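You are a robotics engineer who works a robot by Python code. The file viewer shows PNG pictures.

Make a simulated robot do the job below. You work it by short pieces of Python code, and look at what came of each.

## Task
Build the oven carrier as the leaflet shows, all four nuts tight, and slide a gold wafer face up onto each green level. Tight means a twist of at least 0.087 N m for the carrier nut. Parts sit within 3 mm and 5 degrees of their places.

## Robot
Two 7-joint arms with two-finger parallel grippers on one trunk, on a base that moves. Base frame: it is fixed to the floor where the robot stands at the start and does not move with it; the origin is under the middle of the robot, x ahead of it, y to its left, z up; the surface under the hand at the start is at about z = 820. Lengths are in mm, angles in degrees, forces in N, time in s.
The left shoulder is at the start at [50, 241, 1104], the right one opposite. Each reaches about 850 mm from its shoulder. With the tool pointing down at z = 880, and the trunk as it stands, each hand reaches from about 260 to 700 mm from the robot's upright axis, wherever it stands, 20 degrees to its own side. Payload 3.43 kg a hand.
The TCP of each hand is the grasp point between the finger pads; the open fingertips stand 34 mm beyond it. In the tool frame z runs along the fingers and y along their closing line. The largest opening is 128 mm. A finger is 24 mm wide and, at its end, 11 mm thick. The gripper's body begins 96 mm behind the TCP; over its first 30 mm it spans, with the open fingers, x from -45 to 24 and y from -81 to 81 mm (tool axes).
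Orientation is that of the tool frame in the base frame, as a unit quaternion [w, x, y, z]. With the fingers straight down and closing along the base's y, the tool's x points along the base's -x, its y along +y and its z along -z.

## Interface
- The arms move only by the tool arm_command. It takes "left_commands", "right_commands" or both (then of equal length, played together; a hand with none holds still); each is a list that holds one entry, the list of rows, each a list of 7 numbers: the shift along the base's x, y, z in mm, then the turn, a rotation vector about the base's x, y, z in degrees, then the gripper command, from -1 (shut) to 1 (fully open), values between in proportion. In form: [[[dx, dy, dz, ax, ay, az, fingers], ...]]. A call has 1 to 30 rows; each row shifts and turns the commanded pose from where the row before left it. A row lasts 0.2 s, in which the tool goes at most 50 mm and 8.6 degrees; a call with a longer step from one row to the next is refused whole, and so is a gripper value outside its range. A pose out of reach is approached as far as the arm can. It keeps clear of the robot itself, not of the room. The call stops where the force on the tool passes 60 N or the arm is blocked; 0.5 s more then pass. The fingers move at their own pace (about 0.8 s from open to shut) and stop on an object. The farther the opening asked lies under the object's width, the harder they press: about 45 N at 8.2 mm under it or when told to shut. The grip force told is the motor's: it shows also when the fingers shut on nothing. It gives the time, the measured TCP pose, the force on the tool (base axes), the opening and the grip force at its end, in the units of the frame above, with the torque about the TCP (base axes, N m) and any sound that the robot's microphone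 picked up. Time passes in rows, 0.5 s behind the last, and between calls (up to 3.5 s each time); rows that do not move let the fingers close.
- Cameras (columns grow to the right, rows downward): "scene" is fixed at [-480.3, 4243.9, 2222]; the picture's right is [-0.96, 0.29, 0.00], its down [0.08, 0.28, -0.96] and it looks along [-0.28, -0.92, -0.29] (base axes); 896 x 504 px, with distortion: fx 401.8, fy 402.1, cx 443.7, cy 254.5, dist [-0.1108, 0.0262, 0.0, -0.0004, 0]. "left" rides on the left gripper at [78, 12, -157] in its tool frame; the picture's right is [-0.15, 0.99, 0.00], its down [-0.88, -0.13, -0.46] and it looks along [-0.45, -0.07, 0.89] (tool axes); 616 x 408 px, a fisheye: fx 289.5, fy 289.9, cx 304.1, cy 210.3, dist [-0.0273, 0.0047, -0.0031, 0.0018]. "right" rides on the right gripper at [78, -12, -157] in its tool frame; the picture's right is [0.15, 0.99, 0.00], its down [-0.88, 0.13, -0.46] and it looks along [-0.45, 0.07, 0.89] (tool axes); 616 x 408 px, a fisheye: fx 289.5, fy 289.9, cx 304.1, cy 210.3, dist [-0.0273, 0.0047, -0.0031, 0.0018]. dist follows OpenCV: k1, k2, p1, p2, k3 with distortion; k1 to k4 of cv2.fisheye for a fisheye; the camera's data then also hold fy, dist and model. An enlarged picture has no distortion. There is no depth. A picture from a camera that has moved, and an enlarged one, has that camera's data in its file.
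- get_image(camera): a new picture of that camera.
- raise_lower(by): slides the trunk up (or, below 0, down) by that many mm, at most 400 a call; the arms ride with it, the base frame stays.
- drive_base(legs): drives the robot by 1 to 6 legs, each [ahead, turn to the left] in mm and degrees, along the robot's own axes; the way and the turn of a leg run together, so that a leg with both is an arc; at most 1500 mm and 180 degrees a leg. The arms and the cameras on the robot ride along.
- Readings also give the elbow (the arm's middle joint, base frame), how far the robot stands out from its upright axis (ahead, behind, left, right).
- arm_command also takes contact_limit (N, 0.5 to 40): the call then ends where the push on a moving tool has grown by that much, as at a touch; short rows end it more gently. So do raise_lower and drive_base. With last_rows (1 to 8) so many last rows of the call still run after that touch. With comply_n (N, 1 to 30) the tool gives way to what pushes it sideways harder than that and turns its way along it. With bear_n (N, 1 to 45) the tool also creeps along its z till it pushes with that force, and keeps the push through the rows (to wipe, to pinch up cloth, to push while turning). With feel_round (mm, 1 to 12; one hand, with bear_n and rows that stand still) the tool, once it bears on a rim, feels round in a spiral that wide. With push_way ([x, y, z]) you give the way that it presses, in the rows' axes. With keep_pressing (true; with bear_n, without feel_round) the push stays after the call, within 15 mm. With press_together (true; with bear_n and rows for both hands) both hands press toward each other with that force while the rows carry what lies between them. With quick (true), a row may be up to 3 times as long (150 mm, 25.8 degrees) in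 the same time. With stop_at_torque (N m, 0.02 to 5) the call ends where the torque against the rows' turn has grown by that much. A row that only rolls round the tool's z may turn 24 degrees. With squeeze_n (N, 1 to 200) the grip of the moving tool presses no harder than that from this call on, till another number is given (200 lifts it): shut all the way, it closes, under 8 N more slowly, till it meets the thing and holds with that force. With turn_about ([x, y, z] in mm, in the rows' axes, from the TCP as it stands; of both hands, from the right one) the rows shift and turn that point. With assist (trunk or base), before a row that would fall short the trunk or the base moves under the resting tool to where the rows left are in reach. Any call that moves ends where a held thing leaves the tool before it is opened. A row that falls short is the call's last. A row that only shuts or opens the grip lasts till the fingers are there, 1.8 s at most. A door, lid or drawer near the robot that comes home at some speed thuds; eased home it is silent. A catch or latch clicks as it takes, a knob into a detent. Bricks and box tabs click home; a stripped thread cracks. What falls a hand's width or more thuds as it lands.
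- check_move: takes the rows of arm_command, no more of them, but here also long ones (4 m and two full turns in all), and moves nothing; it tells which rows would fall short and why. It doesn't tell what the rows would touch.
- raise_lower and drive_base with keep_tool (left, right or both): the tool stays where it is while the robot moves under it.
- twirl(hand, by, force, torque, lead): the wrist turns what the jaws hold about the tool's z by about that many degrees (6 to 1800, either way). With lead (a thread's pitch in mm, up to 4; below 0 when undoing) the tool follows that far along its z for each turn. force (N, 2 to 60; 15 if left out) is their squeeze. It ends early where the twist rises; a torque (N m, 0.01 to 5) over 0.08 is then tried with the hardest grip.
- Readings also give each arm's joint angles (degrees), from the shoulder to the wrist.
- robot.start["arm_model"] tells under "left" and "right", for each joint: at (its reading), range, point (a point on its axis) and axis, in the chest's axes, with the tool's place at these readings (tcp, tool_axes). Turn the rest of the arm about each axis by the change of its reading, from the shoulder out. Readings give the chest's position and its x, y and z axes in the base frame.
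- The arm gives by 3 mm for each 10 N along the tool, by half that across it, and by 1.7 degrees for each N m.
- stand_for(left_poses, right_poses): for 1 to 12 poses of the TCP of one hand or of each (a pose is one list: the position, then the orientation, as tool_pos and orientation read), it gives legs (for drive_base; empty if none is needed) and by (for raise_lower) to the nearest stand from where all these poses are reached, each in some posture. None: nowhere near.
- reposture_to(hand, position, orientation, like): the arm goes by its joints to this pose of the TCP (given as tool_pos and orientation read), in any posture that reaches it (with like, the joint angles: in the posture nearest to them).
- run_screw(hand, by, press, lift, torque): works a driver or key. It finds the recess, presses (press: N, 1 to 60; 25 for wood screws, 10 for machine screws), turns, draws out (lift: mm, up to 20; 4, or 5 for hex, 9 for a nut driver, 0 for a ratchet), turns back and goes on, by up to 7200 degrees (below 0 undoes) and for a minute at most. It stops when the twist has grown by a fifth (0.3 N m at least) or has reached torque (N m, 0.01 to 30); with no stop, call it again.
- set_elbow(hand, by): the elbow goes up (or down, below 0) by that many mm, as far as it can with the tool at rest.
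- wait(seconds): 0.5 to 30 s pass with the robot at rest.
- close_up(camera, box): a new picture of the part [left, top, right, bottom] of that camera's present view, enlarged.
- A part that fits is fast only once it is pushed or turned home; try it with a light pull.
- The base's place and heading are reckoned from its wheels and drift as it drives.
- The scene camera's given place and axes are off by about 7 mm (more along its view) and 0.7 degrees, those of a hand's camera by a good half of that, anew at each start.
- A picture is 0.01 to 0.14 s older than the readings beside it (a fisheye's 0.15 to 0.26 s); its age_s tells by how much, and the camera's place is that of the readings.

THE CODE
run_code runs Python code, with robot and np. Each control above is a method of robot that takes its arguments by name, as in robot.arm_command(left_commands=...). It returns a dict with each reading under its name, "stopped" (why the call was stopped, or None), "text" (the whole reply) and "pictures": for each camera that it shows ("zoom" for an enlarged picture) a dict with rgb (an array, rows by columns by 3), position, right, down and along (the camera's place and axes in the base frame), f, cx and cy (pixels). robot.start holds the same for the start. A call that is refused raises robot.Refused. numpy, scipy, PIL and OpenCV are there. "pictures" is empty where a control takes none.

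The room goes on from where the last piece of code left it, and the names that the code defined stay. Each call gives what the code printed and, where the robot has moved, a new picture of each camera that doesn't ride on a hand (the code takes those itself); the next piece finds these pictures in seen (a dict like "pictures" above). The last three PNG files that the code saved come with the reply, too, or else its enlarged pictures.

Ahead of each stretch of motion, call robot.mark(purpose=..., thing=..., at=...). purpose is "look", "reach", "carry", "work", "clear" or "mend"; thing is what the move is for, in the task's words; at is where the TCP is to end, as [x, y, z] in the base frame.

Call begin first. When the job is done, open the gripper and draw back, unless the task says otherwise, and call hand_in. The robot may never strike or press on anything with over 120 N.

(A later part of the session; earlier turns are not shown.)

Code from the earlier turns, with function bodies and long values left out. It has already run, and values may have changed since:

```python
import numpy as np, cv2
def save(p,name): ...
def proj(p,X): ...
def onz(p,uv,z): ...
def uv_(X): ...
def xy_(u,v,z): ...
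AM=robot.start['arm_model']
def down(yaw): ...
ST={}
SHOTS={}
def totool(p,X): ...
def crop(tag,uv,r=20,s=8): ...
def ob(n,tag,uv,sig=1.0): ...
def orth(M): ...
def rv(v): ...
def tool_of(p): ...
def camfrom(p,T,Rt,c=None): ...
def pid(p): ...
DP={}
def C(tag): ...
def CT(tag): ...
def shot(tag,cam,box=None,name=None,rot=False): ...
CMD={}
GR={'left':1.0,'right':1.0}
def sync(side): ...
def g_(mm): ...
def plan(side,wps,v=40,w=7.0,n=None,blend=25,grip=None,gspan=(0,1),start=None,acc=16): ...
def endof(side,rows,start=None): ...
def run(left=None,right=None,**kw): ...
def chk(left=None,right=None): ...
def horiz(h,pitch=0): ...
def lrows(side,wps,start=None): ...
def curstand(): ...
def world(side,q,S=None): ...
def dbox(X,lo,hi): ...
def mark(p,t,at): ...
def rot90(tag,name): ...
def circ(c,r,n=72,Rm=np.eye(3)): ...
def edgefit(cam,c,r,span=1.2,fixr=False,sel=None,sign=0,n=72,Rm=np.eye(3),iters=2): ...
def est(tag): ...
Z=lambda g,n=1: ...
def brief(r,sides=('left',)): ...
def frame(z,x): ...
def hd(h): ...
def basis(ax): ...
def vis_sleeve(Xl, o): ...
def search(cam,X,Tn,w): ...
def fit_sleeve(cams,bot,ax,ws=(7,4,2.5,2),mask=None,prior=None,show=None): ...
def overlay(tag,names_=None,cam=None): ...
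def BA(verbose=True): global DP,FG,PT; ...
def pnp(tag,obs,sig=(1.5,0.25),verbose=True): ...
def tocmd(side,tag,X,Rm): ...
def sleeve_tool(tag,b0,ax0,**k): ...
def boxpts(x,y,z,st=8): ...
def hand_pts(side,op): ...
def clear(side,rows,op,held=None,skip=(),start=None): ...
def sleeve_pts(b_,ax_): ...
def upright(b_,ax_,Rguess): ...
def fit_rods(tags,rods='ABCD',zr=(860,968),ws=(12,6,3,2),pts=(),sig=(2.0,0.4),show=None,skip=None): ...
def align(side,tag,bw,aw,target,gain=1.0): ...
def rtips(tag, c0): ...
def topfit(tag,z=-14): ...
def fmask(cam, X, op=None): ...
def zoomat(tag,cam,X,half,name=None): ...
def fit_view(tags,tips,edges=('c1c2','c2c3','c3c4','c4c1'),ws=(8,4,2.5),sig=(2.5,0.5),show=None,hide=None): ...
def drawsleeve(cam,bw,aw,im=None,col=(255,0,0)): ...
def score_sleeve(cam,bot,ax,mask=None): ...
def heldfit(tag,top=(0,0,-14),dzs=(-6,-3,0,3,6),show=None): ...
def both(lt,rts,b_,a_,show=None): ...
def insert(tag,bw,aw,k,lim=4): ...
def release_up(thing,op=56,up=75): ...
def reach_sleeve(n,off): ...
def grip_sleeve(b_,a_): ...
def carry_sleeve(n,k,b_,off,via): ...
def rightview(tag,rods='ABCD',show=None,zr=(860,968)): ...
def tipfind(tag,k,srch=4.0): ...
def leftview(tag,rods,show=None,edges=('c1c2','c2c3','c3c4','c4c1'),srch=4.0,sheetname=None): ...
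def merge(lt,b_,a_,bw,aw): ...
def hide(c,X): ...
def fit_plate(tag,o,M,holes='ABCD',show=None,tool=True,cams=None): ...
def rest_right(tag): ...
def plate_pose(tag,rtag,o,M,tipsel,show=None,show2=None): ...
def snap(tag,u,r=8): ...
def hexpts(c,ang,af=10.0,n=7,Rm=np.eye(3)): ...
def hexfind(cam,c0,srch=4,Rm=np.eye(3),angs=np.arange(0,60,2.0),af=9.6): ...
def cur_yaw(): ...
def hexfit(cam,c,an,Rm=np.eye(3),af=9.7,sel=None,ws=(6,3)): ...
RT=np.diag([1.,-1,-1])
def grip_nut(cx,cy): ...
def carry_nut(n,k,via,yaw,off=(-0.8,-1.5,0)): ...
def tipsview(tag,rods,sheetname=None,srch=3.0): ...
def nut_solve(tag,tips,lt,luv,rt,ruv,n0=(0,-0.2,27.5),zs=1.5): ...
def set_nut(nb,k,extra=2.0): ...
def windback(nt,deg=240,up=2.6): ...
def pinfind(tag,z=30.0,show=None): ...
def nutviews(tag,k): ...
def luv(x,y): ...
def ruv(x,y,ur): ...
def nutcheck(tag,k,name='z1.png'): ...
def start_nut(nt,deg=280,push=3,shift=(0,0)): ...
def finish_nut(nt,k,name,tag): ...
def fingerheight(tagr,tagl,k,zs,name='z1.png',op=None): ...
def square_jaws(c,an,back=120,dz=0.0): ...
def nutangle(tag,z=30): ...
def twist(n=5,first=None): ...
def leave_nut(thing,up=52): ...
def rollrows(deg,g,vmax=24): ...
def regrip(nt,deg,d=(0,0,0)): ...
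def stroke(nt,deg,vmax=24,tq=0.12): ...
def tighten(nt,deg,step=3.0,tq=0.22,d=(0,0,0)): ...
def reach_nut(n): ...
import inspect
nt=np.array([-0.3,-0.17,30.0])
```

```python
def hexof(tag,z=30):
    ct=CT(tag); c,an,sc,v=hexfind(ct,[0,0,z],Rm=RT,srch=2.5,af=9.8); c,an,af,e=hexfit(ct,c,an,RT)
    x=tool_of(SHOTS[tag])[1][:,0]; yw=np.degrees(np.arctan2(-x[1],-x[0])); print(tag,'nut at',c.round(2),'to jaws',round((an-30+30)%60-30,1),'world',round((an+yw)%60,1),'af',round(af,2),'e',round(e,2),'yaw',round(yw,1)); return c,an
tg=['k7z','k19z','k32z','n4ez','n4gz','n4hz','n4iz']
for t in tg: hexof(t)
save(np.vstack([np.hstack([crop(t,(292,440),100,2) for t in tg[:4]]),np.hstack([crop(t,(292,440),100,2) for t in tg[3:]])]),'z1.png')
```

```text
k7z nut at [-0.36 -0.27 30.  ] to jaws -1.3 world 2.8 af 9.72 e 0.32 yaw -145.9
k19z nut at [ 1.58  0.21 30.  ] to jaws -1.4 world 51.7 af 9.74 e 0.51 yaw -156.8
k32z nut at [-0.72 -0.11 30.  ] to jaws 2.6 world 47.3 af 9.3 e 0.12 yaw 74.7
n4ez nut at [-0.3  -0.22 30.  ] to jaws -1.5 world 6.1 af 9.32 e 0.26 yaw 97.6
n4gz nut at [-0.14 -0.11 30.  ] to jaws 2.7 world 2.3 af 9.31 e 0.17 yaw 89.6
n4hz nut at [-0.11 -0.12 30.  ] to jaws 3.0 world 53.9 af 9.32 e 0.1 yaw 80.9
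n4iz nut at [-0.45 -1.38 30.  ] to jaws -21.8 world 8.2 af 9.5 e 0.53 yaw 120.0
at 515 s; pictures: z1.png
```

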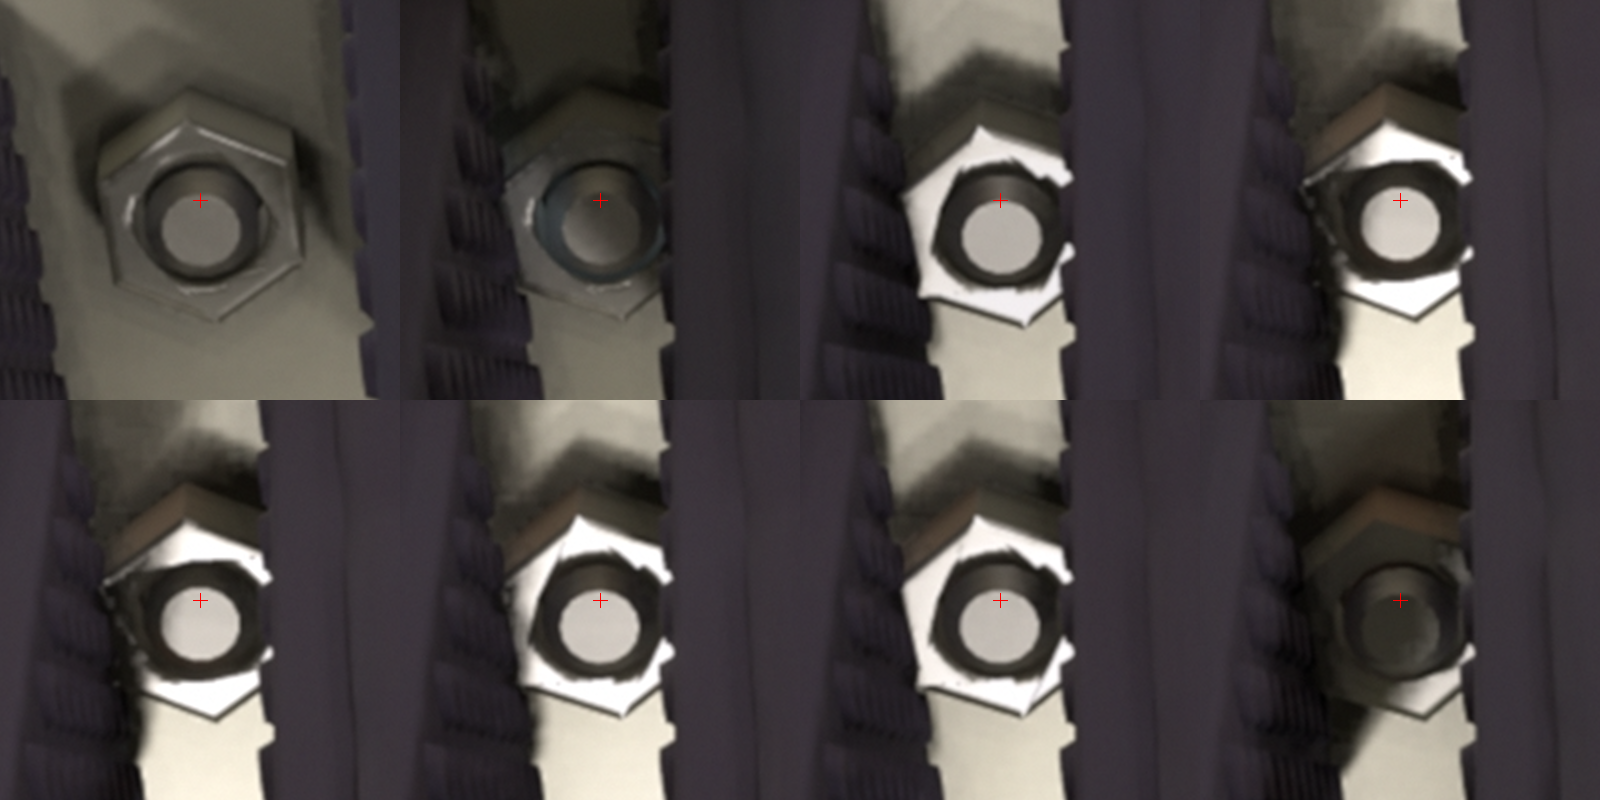

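```python
Tk,Rk=tool_of(SHOTS['k7z']); print(Tk,Rk.round(3), CMD['left'][0])
p0,R0=CMD['left']; Rd=down(-146)
pD=np.r_[Tk[:2],1008.3]
out=np.array([0.836,0.549,0])
GRs=GR['left']; GR['left']=g_(20)
wps=[(p0+[0,0,20],None),((p0+pD)/2+out*26+[0,0,24],down(-193)),(pD+[0,0,20],Rd),(pD,Rd)]
rows=Z(g_(20),2)+plan('left',wps,v=22,w=8.0,acc=9,blend=14)
GR['left']=GRs
print(len(rows)); clear('left',rows,20,skip=('C','D')); print(np.round(np.cumsum(np.array(rows)[:,:3],0)+p0,1)[[2,3,4,5,6,-6,-5,-4,-3,-2,-1]]); chk(left=rows)
```

```text
[ 522.26    26.916 1007.317] [[ 0.828  0.561  0.004]
 [ 0.561 -0.828  0.009]
 [ 0.008 -0.005 -1.   ]] [ 575.887  -53.211 1007.372]
18
{('hand', 'B'): (42, 2), ('hand', 'h0'): (12, 6), ('hand', 'h1'): (16, 0), ('hand', 'h2'): (17, 2), ('hand', 'h3'): (21, 0), ('hand', 'h4'): (28, 0), ('hand', 'h5'): (36, 0)}
[[ 575.9  -53.2 1012.7]
 [ 575.8  -52.1 1024.4]
 [ 575.1  -44.3 1028.1]
 [ 574.2  -35.3 1028.8]
 [ 573.4  -26.2 1029.6]
 [ 546.5   14.  1030.1]
 [ 538.4   18.4 1029.5]
 [ 530.2   22.7 1028.9]
 [ 523.2   26.4 1025.3]
 [ 522.3   26.9 1013.6]
 [ 522.3   26.9 1008.3]]
every row is in reach
at 515 s; pictures: scene
```

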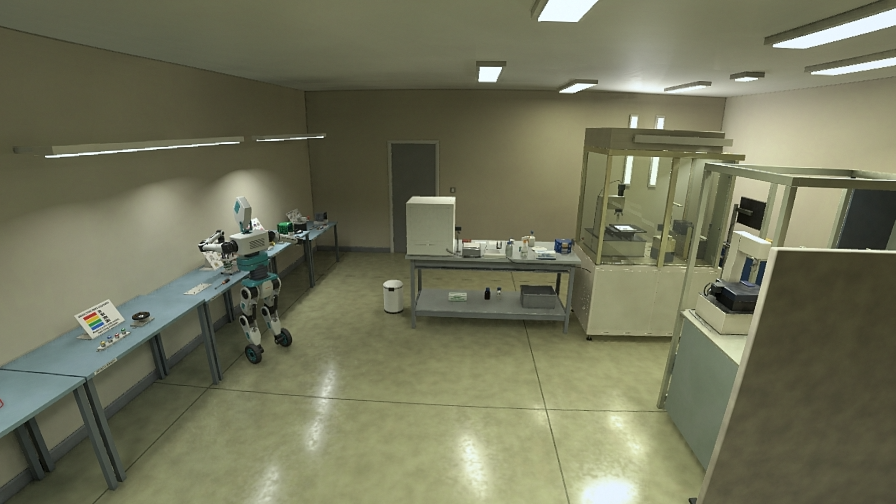

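```python
pD=np.r_[Tk[:2]+[0.3,0],1009.0]
GR['left']=g_(20)
wps=[(p0+[0,0,21],None),((p0+pD)/2+out*29+[0,0,24],down(-193)),(pD+[0,0,21],Rd),(pD,Rd)]
rows=Z(g_(20),2)+plan('left',wps,v=21,w=8.0,acc=7,blend=14)+Z(g_(20),2)
mark('reach','nut 1',pD)
r=run(left=rows,squeeze_n=200)
c,an=nutangle('k40z'); nutcheck('k41','D')
```

```text
left t 520.0 pos [ 522.2   27.6 1009.4] err [-0.4  0.7  0.4] [ 0.    0.   -0.17] F [-0.08, 0.06, 0.01] M [0.02, 0.0, 0.01] open 20.1 gf 0.1 q [87.9, 21.6, -80.0, 106.6, 90.7, -99.4, -16.5]
nut at [ 1.5   0.53 30.  ] to jaws 0.2 world 4.0 af 9.58
at 520 s; pictures: scene, z1.png
```

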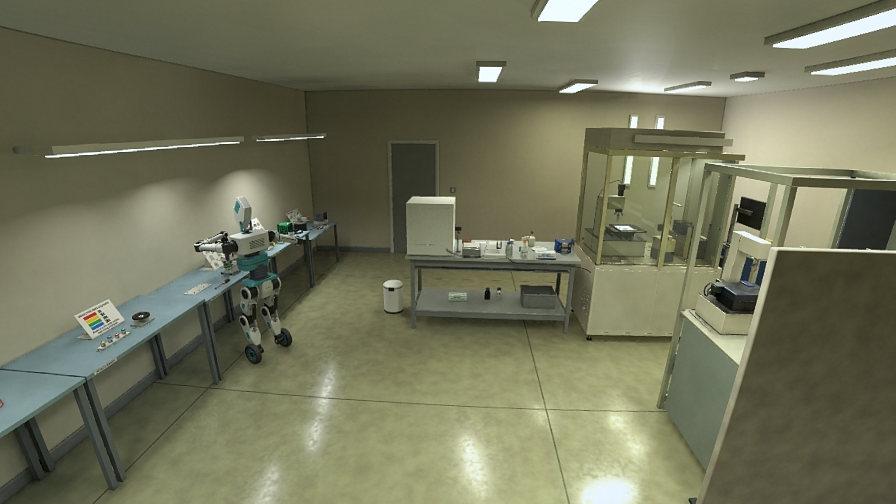

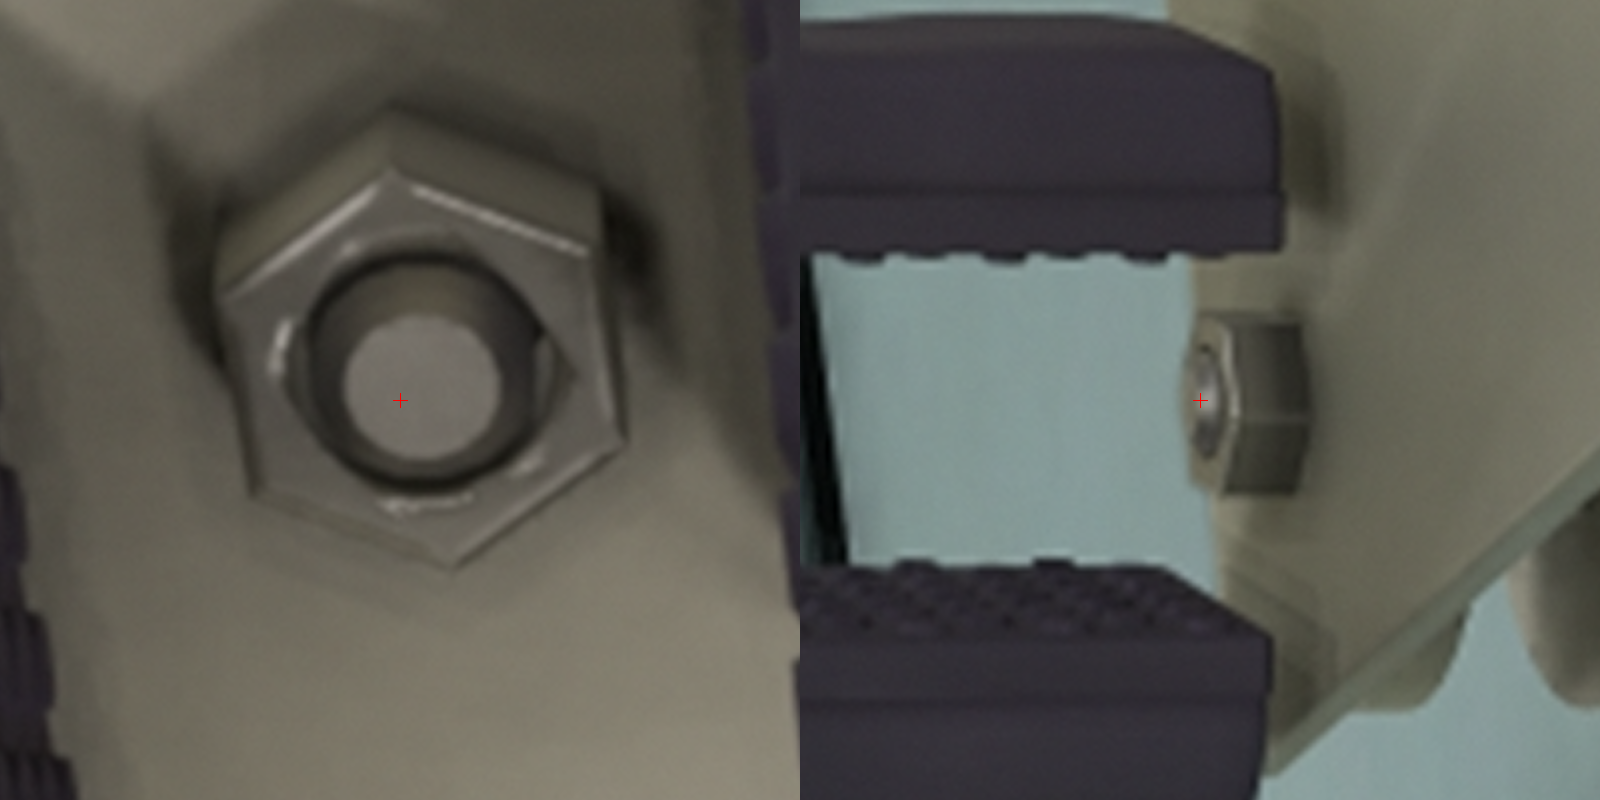

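```python
p0,R0=CMD['left']; d=R0@np.array([0.9,0.7,0])+[0,0,-0.7]
mark('work','nut 1',p0+d)
r=run(left=[[*map(float,d),0,0,1.5,g_(20)],[0,0,0,0,0,0,-1]]+Z(-1,1))
nt=np.array([0,-0.17,30.])
t=tighten(nt,21,step=2.6,tq=0.22)
nutcheck('k42','D'); hexof('k42z')
```

```text
left t 521.1 pos [ 524.5   26.6 1009.3] err [ 0.8 -0.2  1. ] [-0.11 -0.03 -0.22] F [0.08, 0.46, 0.39] M [0.0, 0.06, -0.02] open 8.9 gf 45.4 q [87.8, 21.6, -80.0, 106.5, 90.7, -99.4, -15.3]
left t 524.3 pos [ 524.5   26.4 1009.2] err [ 0.8 -0.4  0.9] [-0.14  0.21  0.47] F [-1.1, 0.9, 2.2] M [-0.02, 0.04, 0.17] open 9.0 gf 45.0 q [87.4, 21.6, -79.5, 106.3, 90.5, -99.8, -35.5]
twist [0.17, 0.1, 0.09, 0.11] mean 0.118 open 9.0
k42z nut at [ 2.14  0.33 30.  ] to jaws -1.2 world 43.8 af 9.8 e 0.39 yaw -165.0
at 526 s; pictures: scene, z1.png
```

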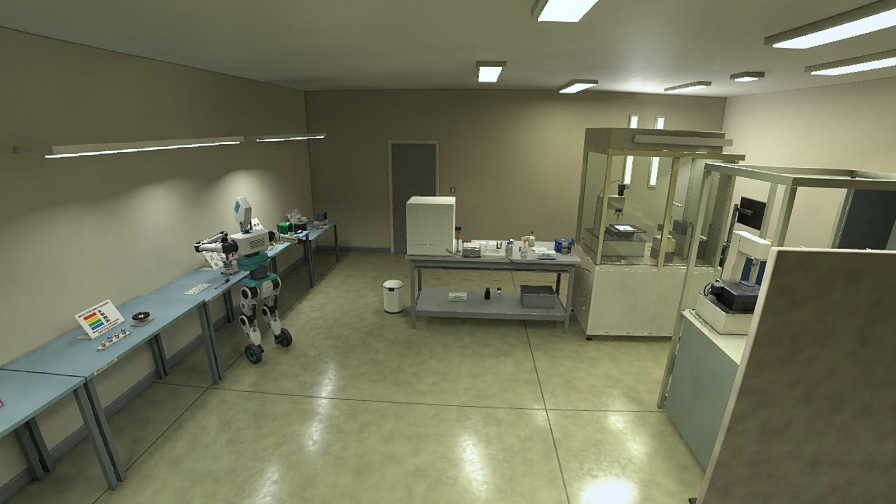

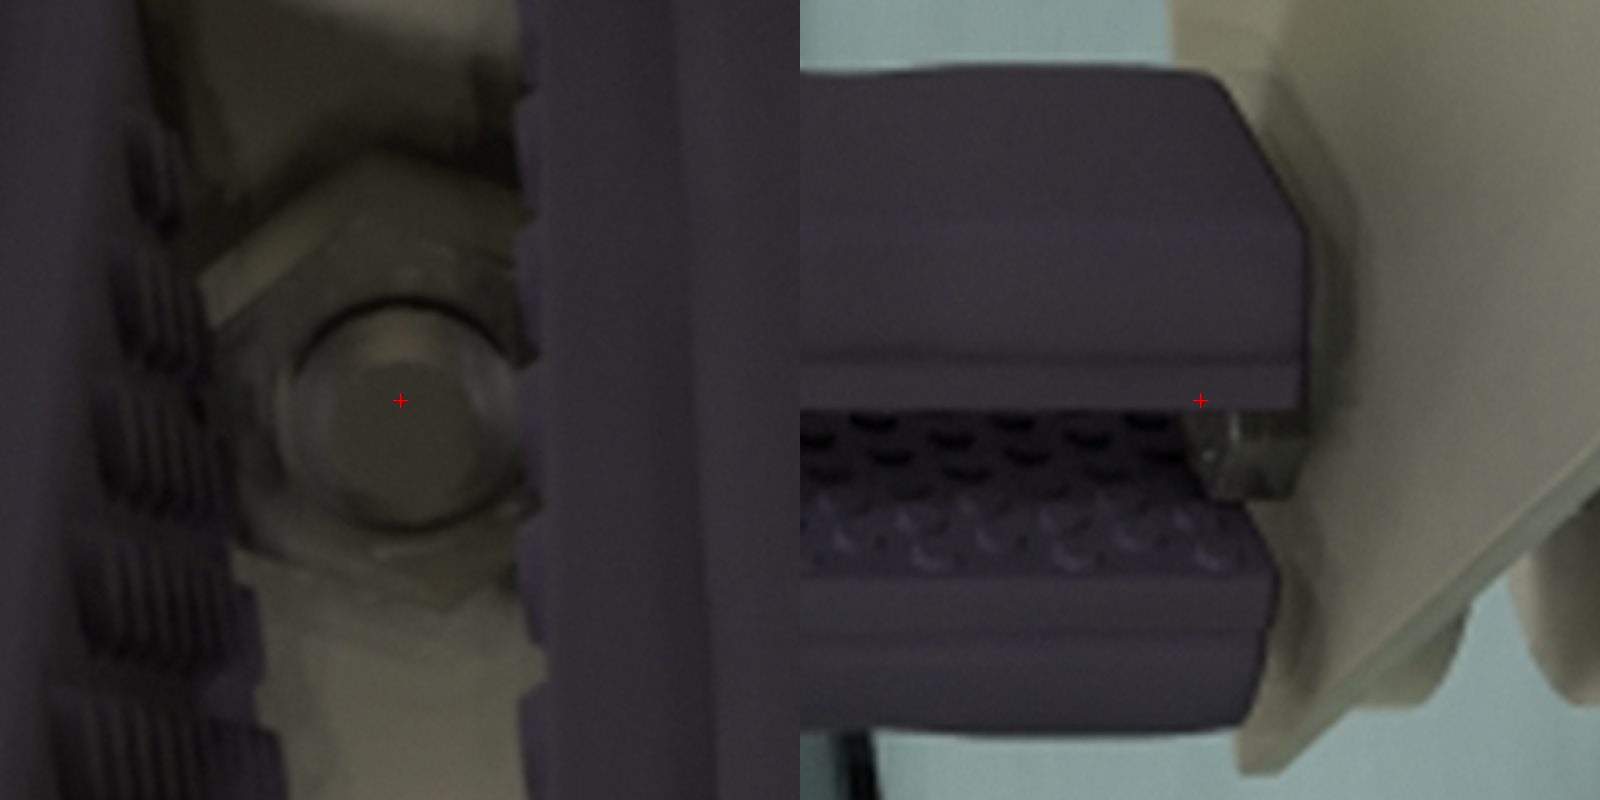

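```python
t=tighten(nt,20,step=2.5,tq=0.22)
nutcheck('k43','D')
```

```text
left t 528.8 pos [ 524.6   26.3 1009.1] err [ 0.9 -0.5  0.8] [ 0.11 -0.01  0.37] F [-0.8, 0.5, 1.0] M [-0.08, 0.06, 0.17] open 9.1 gf 44.8 q [87.2, 21.5, -79.2, 106.3, 90.3, -100.1, -55.6]
twist [0.17, 0.14, 0.08, 0.06] mean 0.113 open 9.1
at 530 s; pictures: scene, z1.png
```

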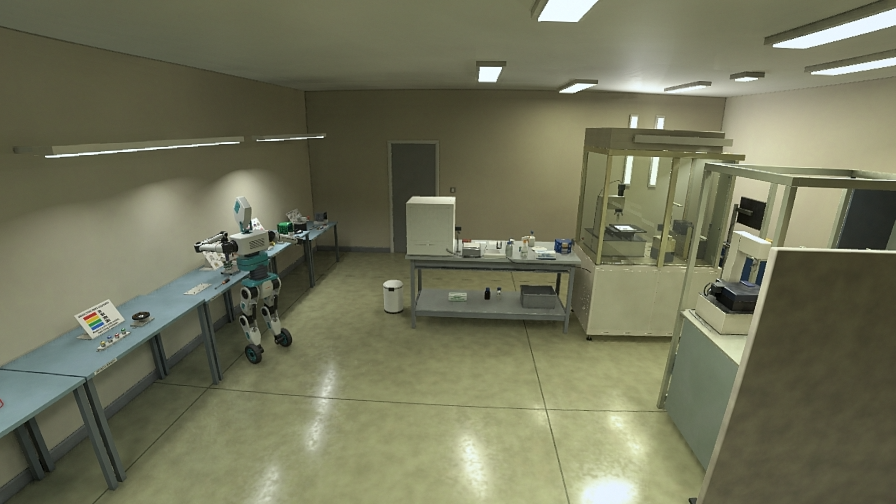

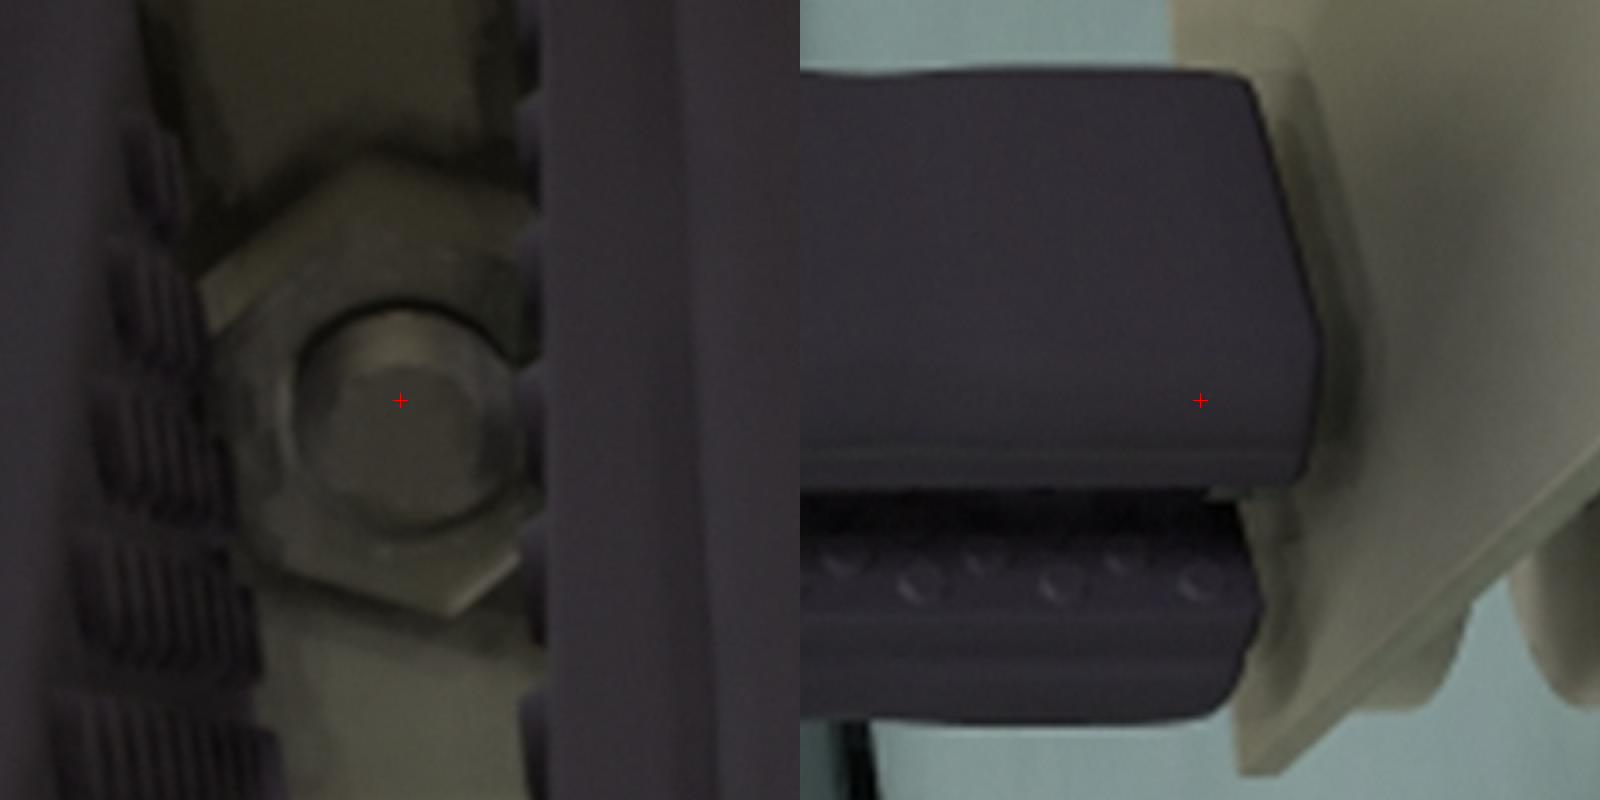

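```python
print([k for k in SHOTS if 'leaf' in k or 'cas' in k])
shot('r9','right'); rest_right('r9'); shot('l9','left')
a=SHOTS['r9']['rgb']; save(cv2.resize(np.ascontiguousarray(np.rot90(a,-1)),None,fx=2,fy=2,interpolation=cv2.INTER_CUBIC),'z1.png')
save(np.hstack([cv2.resize(SHOTS[k]['rgb'],(800,800),interpolation=cv2.INTER_CUBIC) for k in ('leaf5','leaf2')]),'z2.png')
save(cv2.resize(np.ascontiguousarray(np.rot90(SHOTS['cas_r2']['rgb'],-1)),None,fx=1.6,fy=1.6,interpolation=cv2.INTER_CUBIC),'z3.png')
```

```text
['leaf1', 'leaf2', 'leaf3', 'cas_r2', 'leaf4', 'leaf5']
at 530 s; pictures: z1.png, z2.png, z3.png
```

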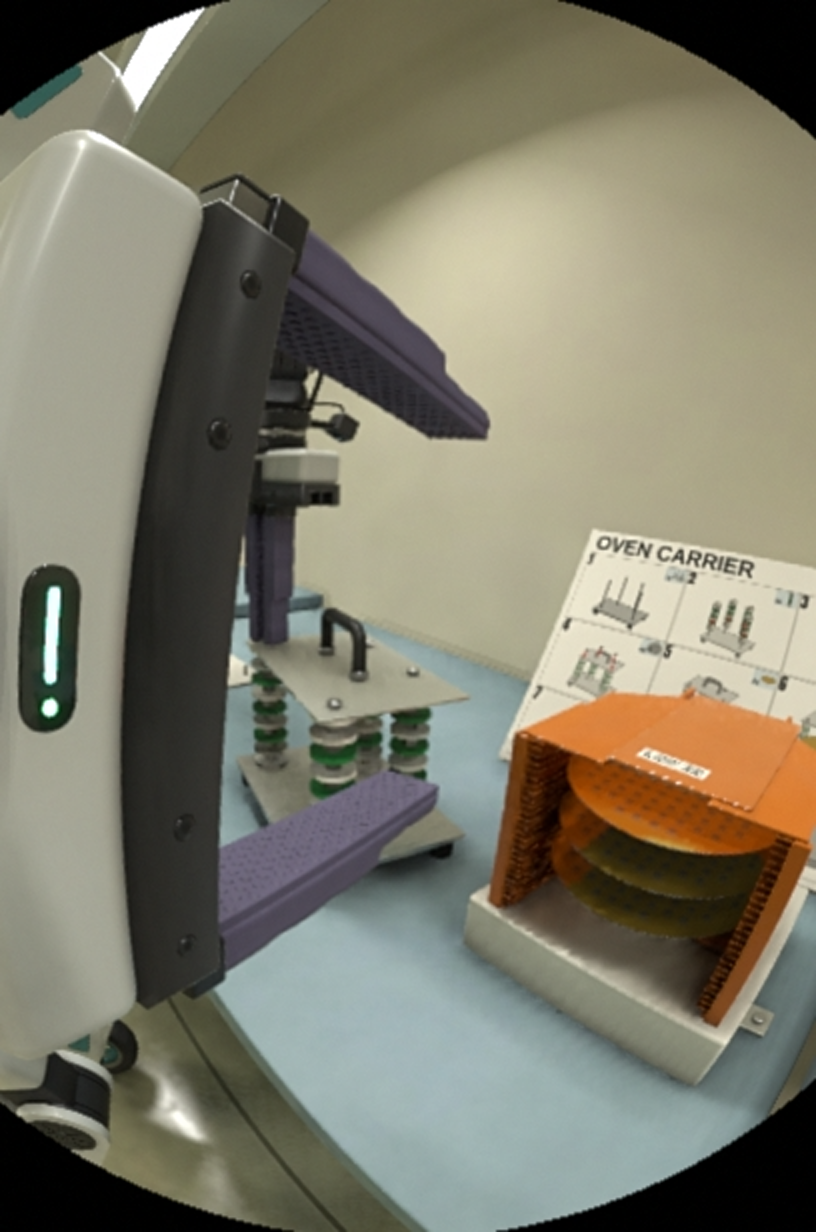

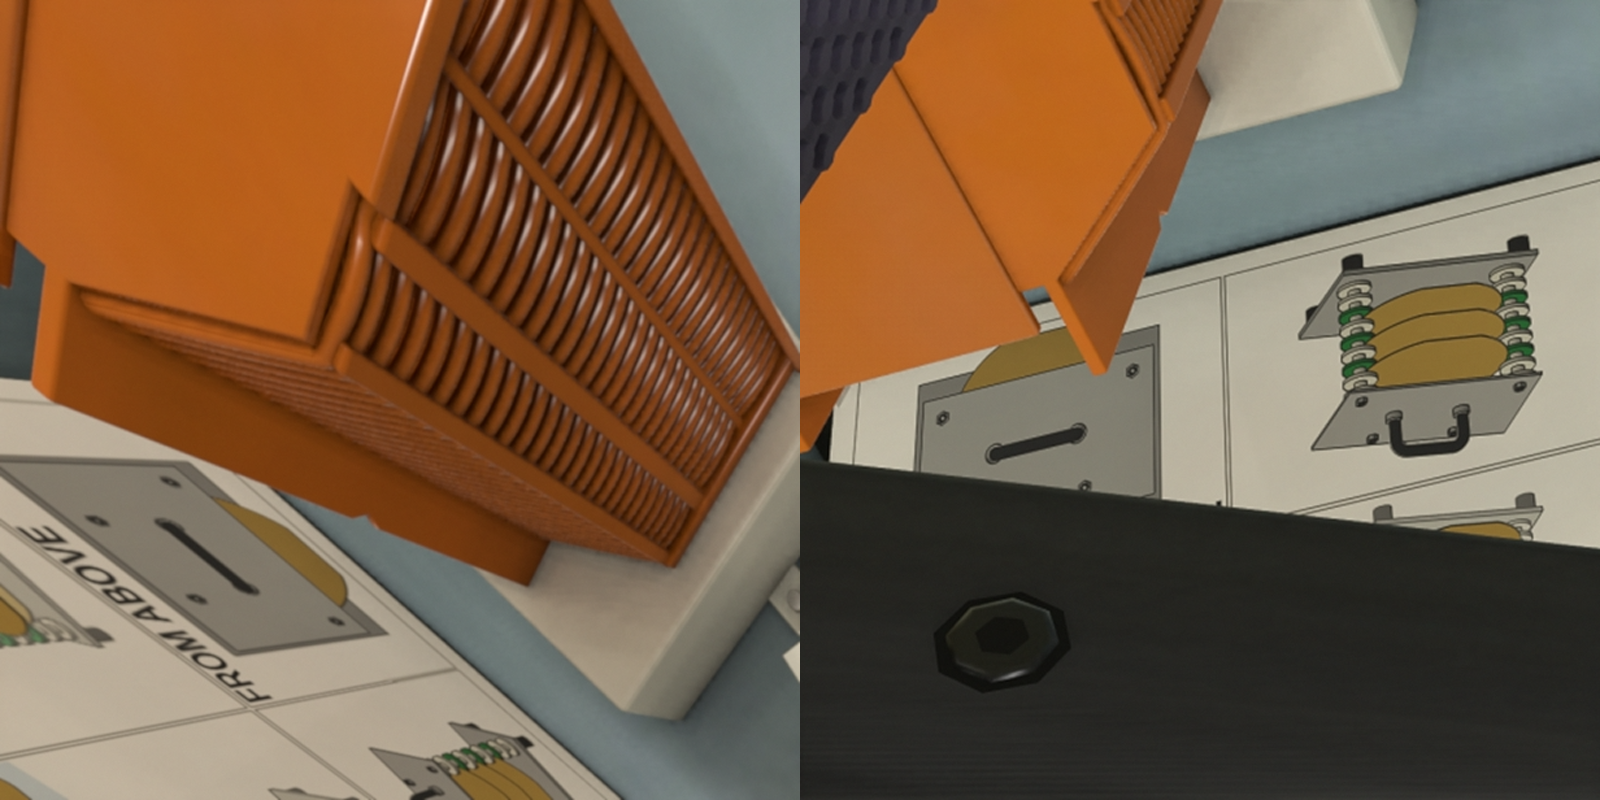

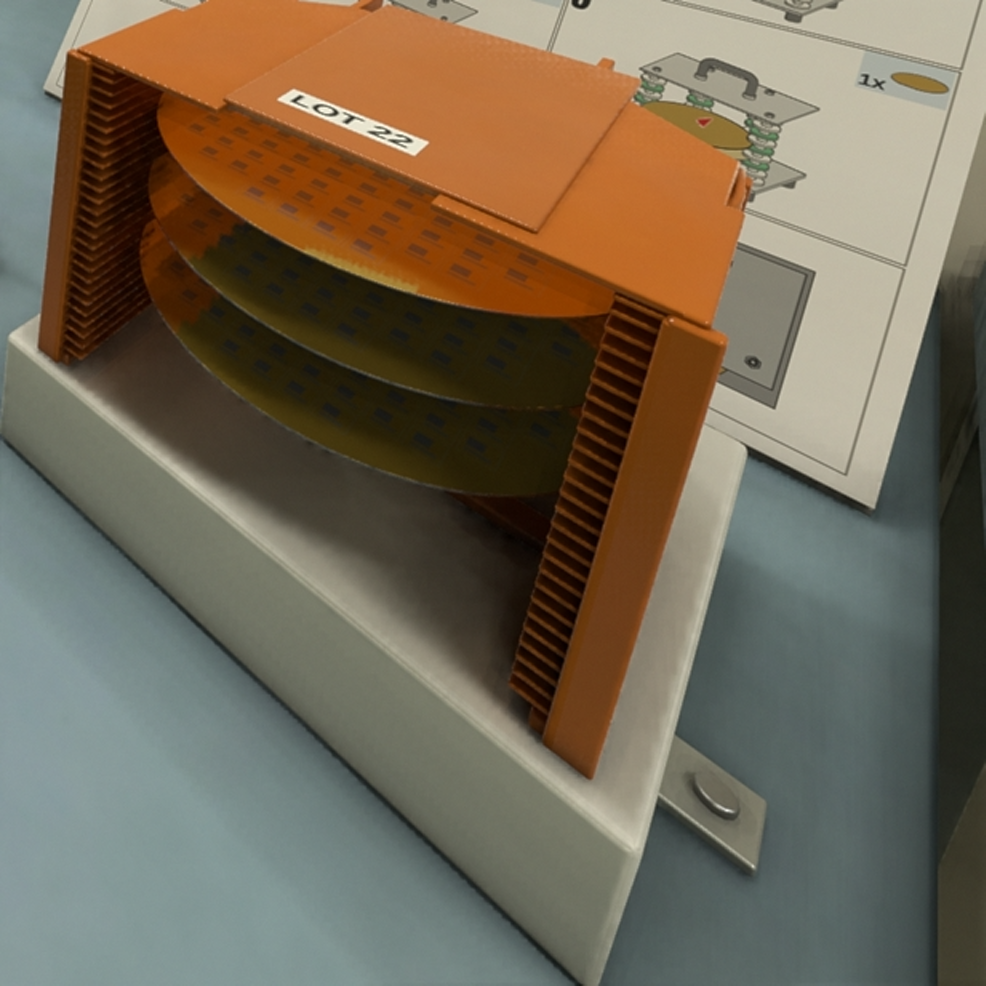

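```python
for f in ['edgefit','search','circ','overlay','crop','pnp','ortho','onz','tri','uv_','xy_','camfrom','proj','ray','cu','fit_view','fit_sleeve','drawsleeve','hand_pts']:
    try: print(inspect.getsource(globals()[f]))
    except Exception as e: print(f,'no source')
print(SHOTS['cas_r2']['f'], SHOTS['cas_r2']['tcp'], pid(SHOTS['cas_r2']) in DP, ST['right_joint angles'], AM['right']['range'])
```

```text
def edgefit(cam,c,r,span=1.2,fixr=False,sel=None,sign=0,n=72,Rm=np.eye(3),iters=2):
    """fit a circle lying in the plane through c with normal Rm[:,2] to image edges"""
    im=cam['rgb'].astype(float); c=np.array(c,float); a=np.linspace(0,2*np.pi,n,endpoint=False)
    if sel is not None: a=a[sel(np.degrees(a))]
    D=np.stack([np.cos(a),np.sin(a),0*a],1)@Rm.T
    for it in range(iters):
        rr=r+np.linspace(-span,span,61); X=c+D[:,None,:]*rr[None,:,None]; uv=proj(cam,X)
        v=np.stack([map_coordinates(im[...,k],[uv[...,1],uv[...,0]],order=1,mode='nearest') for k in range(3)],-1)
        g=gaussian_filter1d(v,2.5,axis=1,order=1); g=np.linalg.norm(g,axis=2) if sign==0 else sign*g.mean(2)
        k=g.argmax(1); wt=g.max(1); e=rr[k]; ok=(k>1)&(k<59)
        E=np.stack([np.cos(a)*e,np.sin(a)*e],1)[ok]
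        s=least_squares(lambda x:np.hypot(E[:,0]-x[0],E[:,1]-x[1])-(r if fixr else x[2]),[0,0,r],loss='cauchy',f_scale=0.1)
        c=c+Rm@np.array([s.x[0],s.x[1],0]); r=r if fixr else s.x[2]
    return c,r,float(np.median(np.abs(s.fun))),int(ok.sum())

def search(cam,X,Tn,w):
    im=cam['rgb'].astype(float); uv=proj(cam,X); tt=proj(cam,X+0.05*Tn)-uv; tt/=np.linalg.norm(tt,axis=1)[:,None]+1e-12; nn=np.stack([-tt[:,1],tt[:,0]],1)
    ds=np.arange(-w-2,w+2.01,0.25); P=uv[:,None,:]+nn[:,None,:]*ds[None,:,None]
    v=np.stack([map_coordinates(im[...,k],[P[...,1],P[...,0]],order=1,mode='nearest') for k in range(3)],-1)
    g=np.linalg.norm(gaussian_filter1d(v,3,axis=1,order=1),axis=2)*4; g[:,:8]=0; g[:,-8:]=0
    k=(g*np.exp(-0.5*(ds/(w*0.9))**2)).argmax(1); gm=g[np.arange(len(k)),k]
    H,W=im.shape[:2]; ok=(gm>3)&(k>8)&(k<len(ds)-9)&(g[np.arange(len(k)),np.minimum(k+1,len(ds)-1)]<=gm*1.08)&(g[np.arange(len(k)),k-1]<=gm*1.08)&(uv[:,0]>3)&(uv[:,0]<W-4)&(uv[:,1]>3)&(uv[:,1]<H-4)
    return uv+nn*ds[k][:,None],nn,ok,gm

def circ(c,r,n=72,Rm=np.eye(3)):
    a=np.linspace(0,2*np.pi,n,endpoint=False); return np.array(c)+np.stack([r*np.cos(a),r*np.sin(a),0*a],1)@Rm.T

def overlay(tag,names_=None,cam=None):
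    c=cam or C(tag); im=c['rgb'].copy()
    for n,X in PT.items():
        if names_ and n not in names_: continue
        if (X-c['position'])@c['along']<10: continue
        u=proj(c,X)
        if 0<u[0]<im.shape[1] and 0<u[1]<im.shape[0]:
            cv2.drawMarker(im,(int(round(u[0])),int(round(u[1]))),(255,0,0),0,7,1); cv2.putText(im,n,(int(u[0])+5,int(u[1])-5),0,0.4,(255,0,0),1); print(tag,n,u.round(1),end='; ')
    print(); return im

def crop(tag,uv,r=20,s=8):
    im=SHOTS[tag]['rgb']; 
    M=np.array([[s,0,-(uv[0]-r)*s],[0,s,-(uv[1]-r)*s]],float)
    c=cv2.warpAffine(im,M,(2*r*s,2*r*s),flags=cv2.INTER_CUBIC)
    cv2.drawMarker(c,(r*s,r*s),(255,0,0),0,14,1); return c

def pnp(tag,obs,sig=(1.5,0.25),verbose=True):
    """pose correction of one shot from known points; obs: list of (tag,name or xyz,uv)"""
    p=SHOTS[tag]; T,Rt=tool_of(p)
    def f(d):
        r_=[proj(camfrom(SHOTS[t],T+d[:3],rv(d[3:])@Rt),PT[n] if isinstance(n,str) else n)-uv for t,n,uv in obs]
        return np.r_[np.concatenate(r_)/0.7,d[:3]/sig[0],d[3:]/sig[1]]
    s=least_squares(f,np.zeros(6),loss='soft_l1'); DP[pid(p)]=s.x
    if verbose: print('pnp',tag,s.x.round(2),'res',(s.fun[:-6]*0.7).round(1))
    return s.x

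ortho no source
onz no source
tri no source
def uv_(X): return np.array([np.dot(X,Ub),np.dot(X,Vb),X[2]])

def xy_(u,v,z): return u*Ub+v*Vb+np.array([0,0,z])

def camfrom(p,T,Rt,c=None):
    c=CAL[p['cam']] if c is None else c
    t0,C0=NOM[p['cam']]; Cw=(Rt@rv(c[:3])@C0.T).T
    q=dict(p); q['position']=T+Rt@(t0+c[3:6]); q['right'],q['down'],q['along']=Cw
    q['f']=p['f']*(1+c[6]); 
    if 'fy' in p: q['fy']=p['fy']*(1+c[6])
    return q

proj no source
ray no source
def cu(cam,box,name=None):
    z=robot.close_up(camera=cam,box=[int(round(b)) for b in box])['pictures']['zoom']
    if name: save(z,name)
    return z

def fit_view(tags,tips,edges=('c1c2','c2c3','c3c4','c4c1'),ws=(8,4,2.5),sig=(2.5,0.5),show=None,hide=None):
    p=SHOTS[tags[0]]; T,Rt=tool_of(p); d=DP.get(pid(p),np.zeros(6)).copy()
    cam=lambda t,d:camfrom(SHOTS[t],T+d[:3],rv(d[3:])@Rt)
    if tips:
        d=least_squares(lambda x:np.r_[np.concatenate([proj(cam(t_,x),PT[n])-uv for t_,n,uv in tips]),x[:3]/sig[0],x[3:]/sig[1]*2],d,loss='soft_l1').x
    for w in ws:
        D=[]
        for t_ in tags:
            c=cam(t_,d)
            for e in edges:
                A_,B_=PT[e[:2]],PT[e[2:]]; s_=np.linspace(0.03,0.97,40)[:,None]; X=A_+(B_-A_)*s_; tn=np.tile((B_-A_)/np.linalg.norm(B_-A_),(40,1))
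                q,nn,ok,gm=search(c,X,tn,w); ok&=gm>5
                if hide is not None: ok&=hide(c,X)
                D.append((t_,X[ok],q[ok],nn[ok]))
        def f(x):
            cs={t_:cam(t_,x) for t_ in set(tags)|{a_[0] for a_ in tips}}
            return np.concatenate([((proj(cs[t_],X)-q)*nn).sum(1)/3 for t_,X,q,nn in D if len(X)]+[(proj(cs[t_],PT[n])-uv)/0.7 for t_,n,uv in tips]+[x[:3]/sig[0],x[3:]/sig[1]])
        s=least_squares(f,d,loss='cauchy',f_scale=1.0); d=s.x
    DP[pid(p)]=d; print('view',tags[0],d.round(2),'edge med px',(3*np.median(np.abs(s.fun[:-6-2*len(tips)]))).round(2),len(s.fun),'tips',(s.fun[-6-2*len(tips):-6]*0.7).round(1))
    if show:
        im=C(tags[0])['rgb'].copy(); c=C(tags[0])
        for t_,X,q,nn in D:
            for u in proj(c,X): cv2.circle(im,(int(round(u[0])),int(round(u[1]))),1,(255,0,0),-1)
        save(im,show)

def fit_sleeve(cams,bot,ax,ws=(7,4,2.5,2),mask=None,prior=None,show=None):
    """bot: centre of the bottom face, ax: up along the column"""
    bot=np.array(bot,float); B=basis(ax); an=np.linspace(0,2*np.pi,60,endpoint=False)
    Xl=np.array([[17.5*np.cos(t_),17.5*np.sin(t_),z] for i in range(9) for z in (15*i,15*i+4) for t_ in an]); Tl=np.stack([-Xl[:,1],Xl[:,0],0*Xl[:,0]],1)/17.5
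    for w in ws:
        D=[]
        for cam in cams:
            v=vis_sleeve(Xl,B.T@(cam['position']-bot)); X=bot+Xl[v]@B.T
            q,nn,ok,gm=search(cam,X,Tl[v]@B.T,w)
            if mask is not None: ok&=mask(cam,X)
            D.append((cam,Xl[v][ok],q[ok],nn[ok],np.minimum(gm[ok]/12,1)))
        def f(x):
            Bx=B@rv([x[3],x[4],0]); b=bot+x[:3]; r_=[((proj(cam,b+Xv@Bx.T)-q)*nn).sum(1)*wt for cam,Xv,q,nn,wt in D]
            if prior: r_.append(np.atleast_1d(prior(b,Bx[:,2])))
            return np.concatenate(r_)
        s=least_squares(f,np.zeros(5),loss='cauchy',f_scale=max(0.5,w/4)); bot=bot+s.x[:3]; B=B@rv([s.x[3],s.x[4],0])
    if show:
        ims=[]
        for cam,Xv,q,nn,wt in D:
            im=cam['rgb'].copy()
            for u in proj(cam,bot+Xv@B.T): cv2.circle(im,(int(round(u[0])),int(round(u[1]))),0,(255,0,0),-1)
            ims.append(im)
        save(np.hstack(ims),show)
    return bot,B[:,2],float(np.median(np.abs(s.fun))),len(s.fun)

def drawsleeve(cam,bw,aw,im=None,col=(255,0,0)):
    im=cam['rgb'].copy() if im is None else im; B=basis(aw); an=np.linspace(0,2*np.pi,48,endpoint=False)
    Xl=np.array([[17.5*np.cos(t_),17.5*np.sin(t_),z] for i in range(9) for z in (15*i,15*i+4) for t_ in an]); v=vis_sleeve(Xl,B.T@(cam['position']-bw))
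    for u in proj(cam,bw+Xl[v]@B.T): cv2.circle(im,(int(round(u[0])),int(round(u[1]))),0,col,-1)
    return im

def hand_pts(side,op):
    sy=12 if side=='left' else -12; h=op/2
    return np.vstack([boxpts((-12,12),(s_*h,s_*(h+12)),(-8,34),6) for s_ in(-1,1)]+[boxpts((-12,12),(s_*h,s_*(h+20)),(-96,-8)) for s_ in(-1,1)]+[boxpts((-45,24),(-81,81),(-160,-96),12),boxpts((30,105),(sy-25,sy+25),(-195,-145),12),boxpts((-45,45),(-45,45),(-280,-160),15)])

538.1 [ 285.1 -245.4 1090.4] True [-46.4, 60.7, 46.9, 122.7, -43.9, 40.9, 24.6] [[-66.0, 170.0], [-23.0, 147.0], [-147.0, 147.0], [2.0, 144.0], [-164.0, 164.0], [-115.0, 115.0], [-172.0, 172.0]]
at 530 s; pictures: none, as the robot has not moved
```

```python
c=C('cas_r2'); im=c['rgb']; print(im.shape, c['position'], uv_(c['position']))
# helper: pixel in the shown (rot90(-1), x1.6) picture -> original pixel
def unrot(x,y,s=1.6,H=616): 
    x=(x+0.5)/s-0.5; y=(y+0.5)/s-0.5
    return np.array([y,H-1-x])
for n,(x,y),z in [('blkFL',(7,338),865),('blkFR',(633,848),865),('blkFRb',(590,990),820),('blkFLb',(0,438),820),('blkRR',(745,447),865),('casFLb',(38,347),865),('casFRb',(592,778),865),('casFRb2',(543,737),865),('casFLb2',(62,362),865)]:
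    X=onz(c,unrot(x,y),z); print(n,uv_(X).round(1))
for k in ('k3','k9','k22','k34','t3','d1','a1','b1','l9'):
    cc=C(k); print(k,proj(cc,xy_(-171,480,950)).round(0))
save(np.vstack([np.hstack([SHOTS[k]['rgb'] for k in ks]) for ks in (('k3','k9'),('k22','k34'),('a1','b1'))]),'z1.png')
```

```text
(616, 616, 3) [ 131.238 -332.703 1131.351] [-264.416  240.829 1131.351]
blkFL [-70.5 478.2 865. ]
blkFR [-269.8  481.4  865. ]
blkFRb [-270.3  478.8  820. ]
blkFLb [-73.9 475.4 820. ]
blkRR [-269.1  660.6  865. ]
casFLb [-81.3 484.9 865. ]
casFRb [-260.   490.4  865. ]
casFRb2 [-249.6  490.9  865. ]
casFLb2 [-92.2 486.7 865. ]
k3 [ 62. -60.]
k9 [142. -47.]
k22 [115.  17.]
k34 [ 143. -110.]
t3 [353. 360.]
d1 [153. 317.]
a1 [212. 280.]
b1 [154. 249.]
l9 [587. 223.]
at 530 s; pictures: z1.png
```

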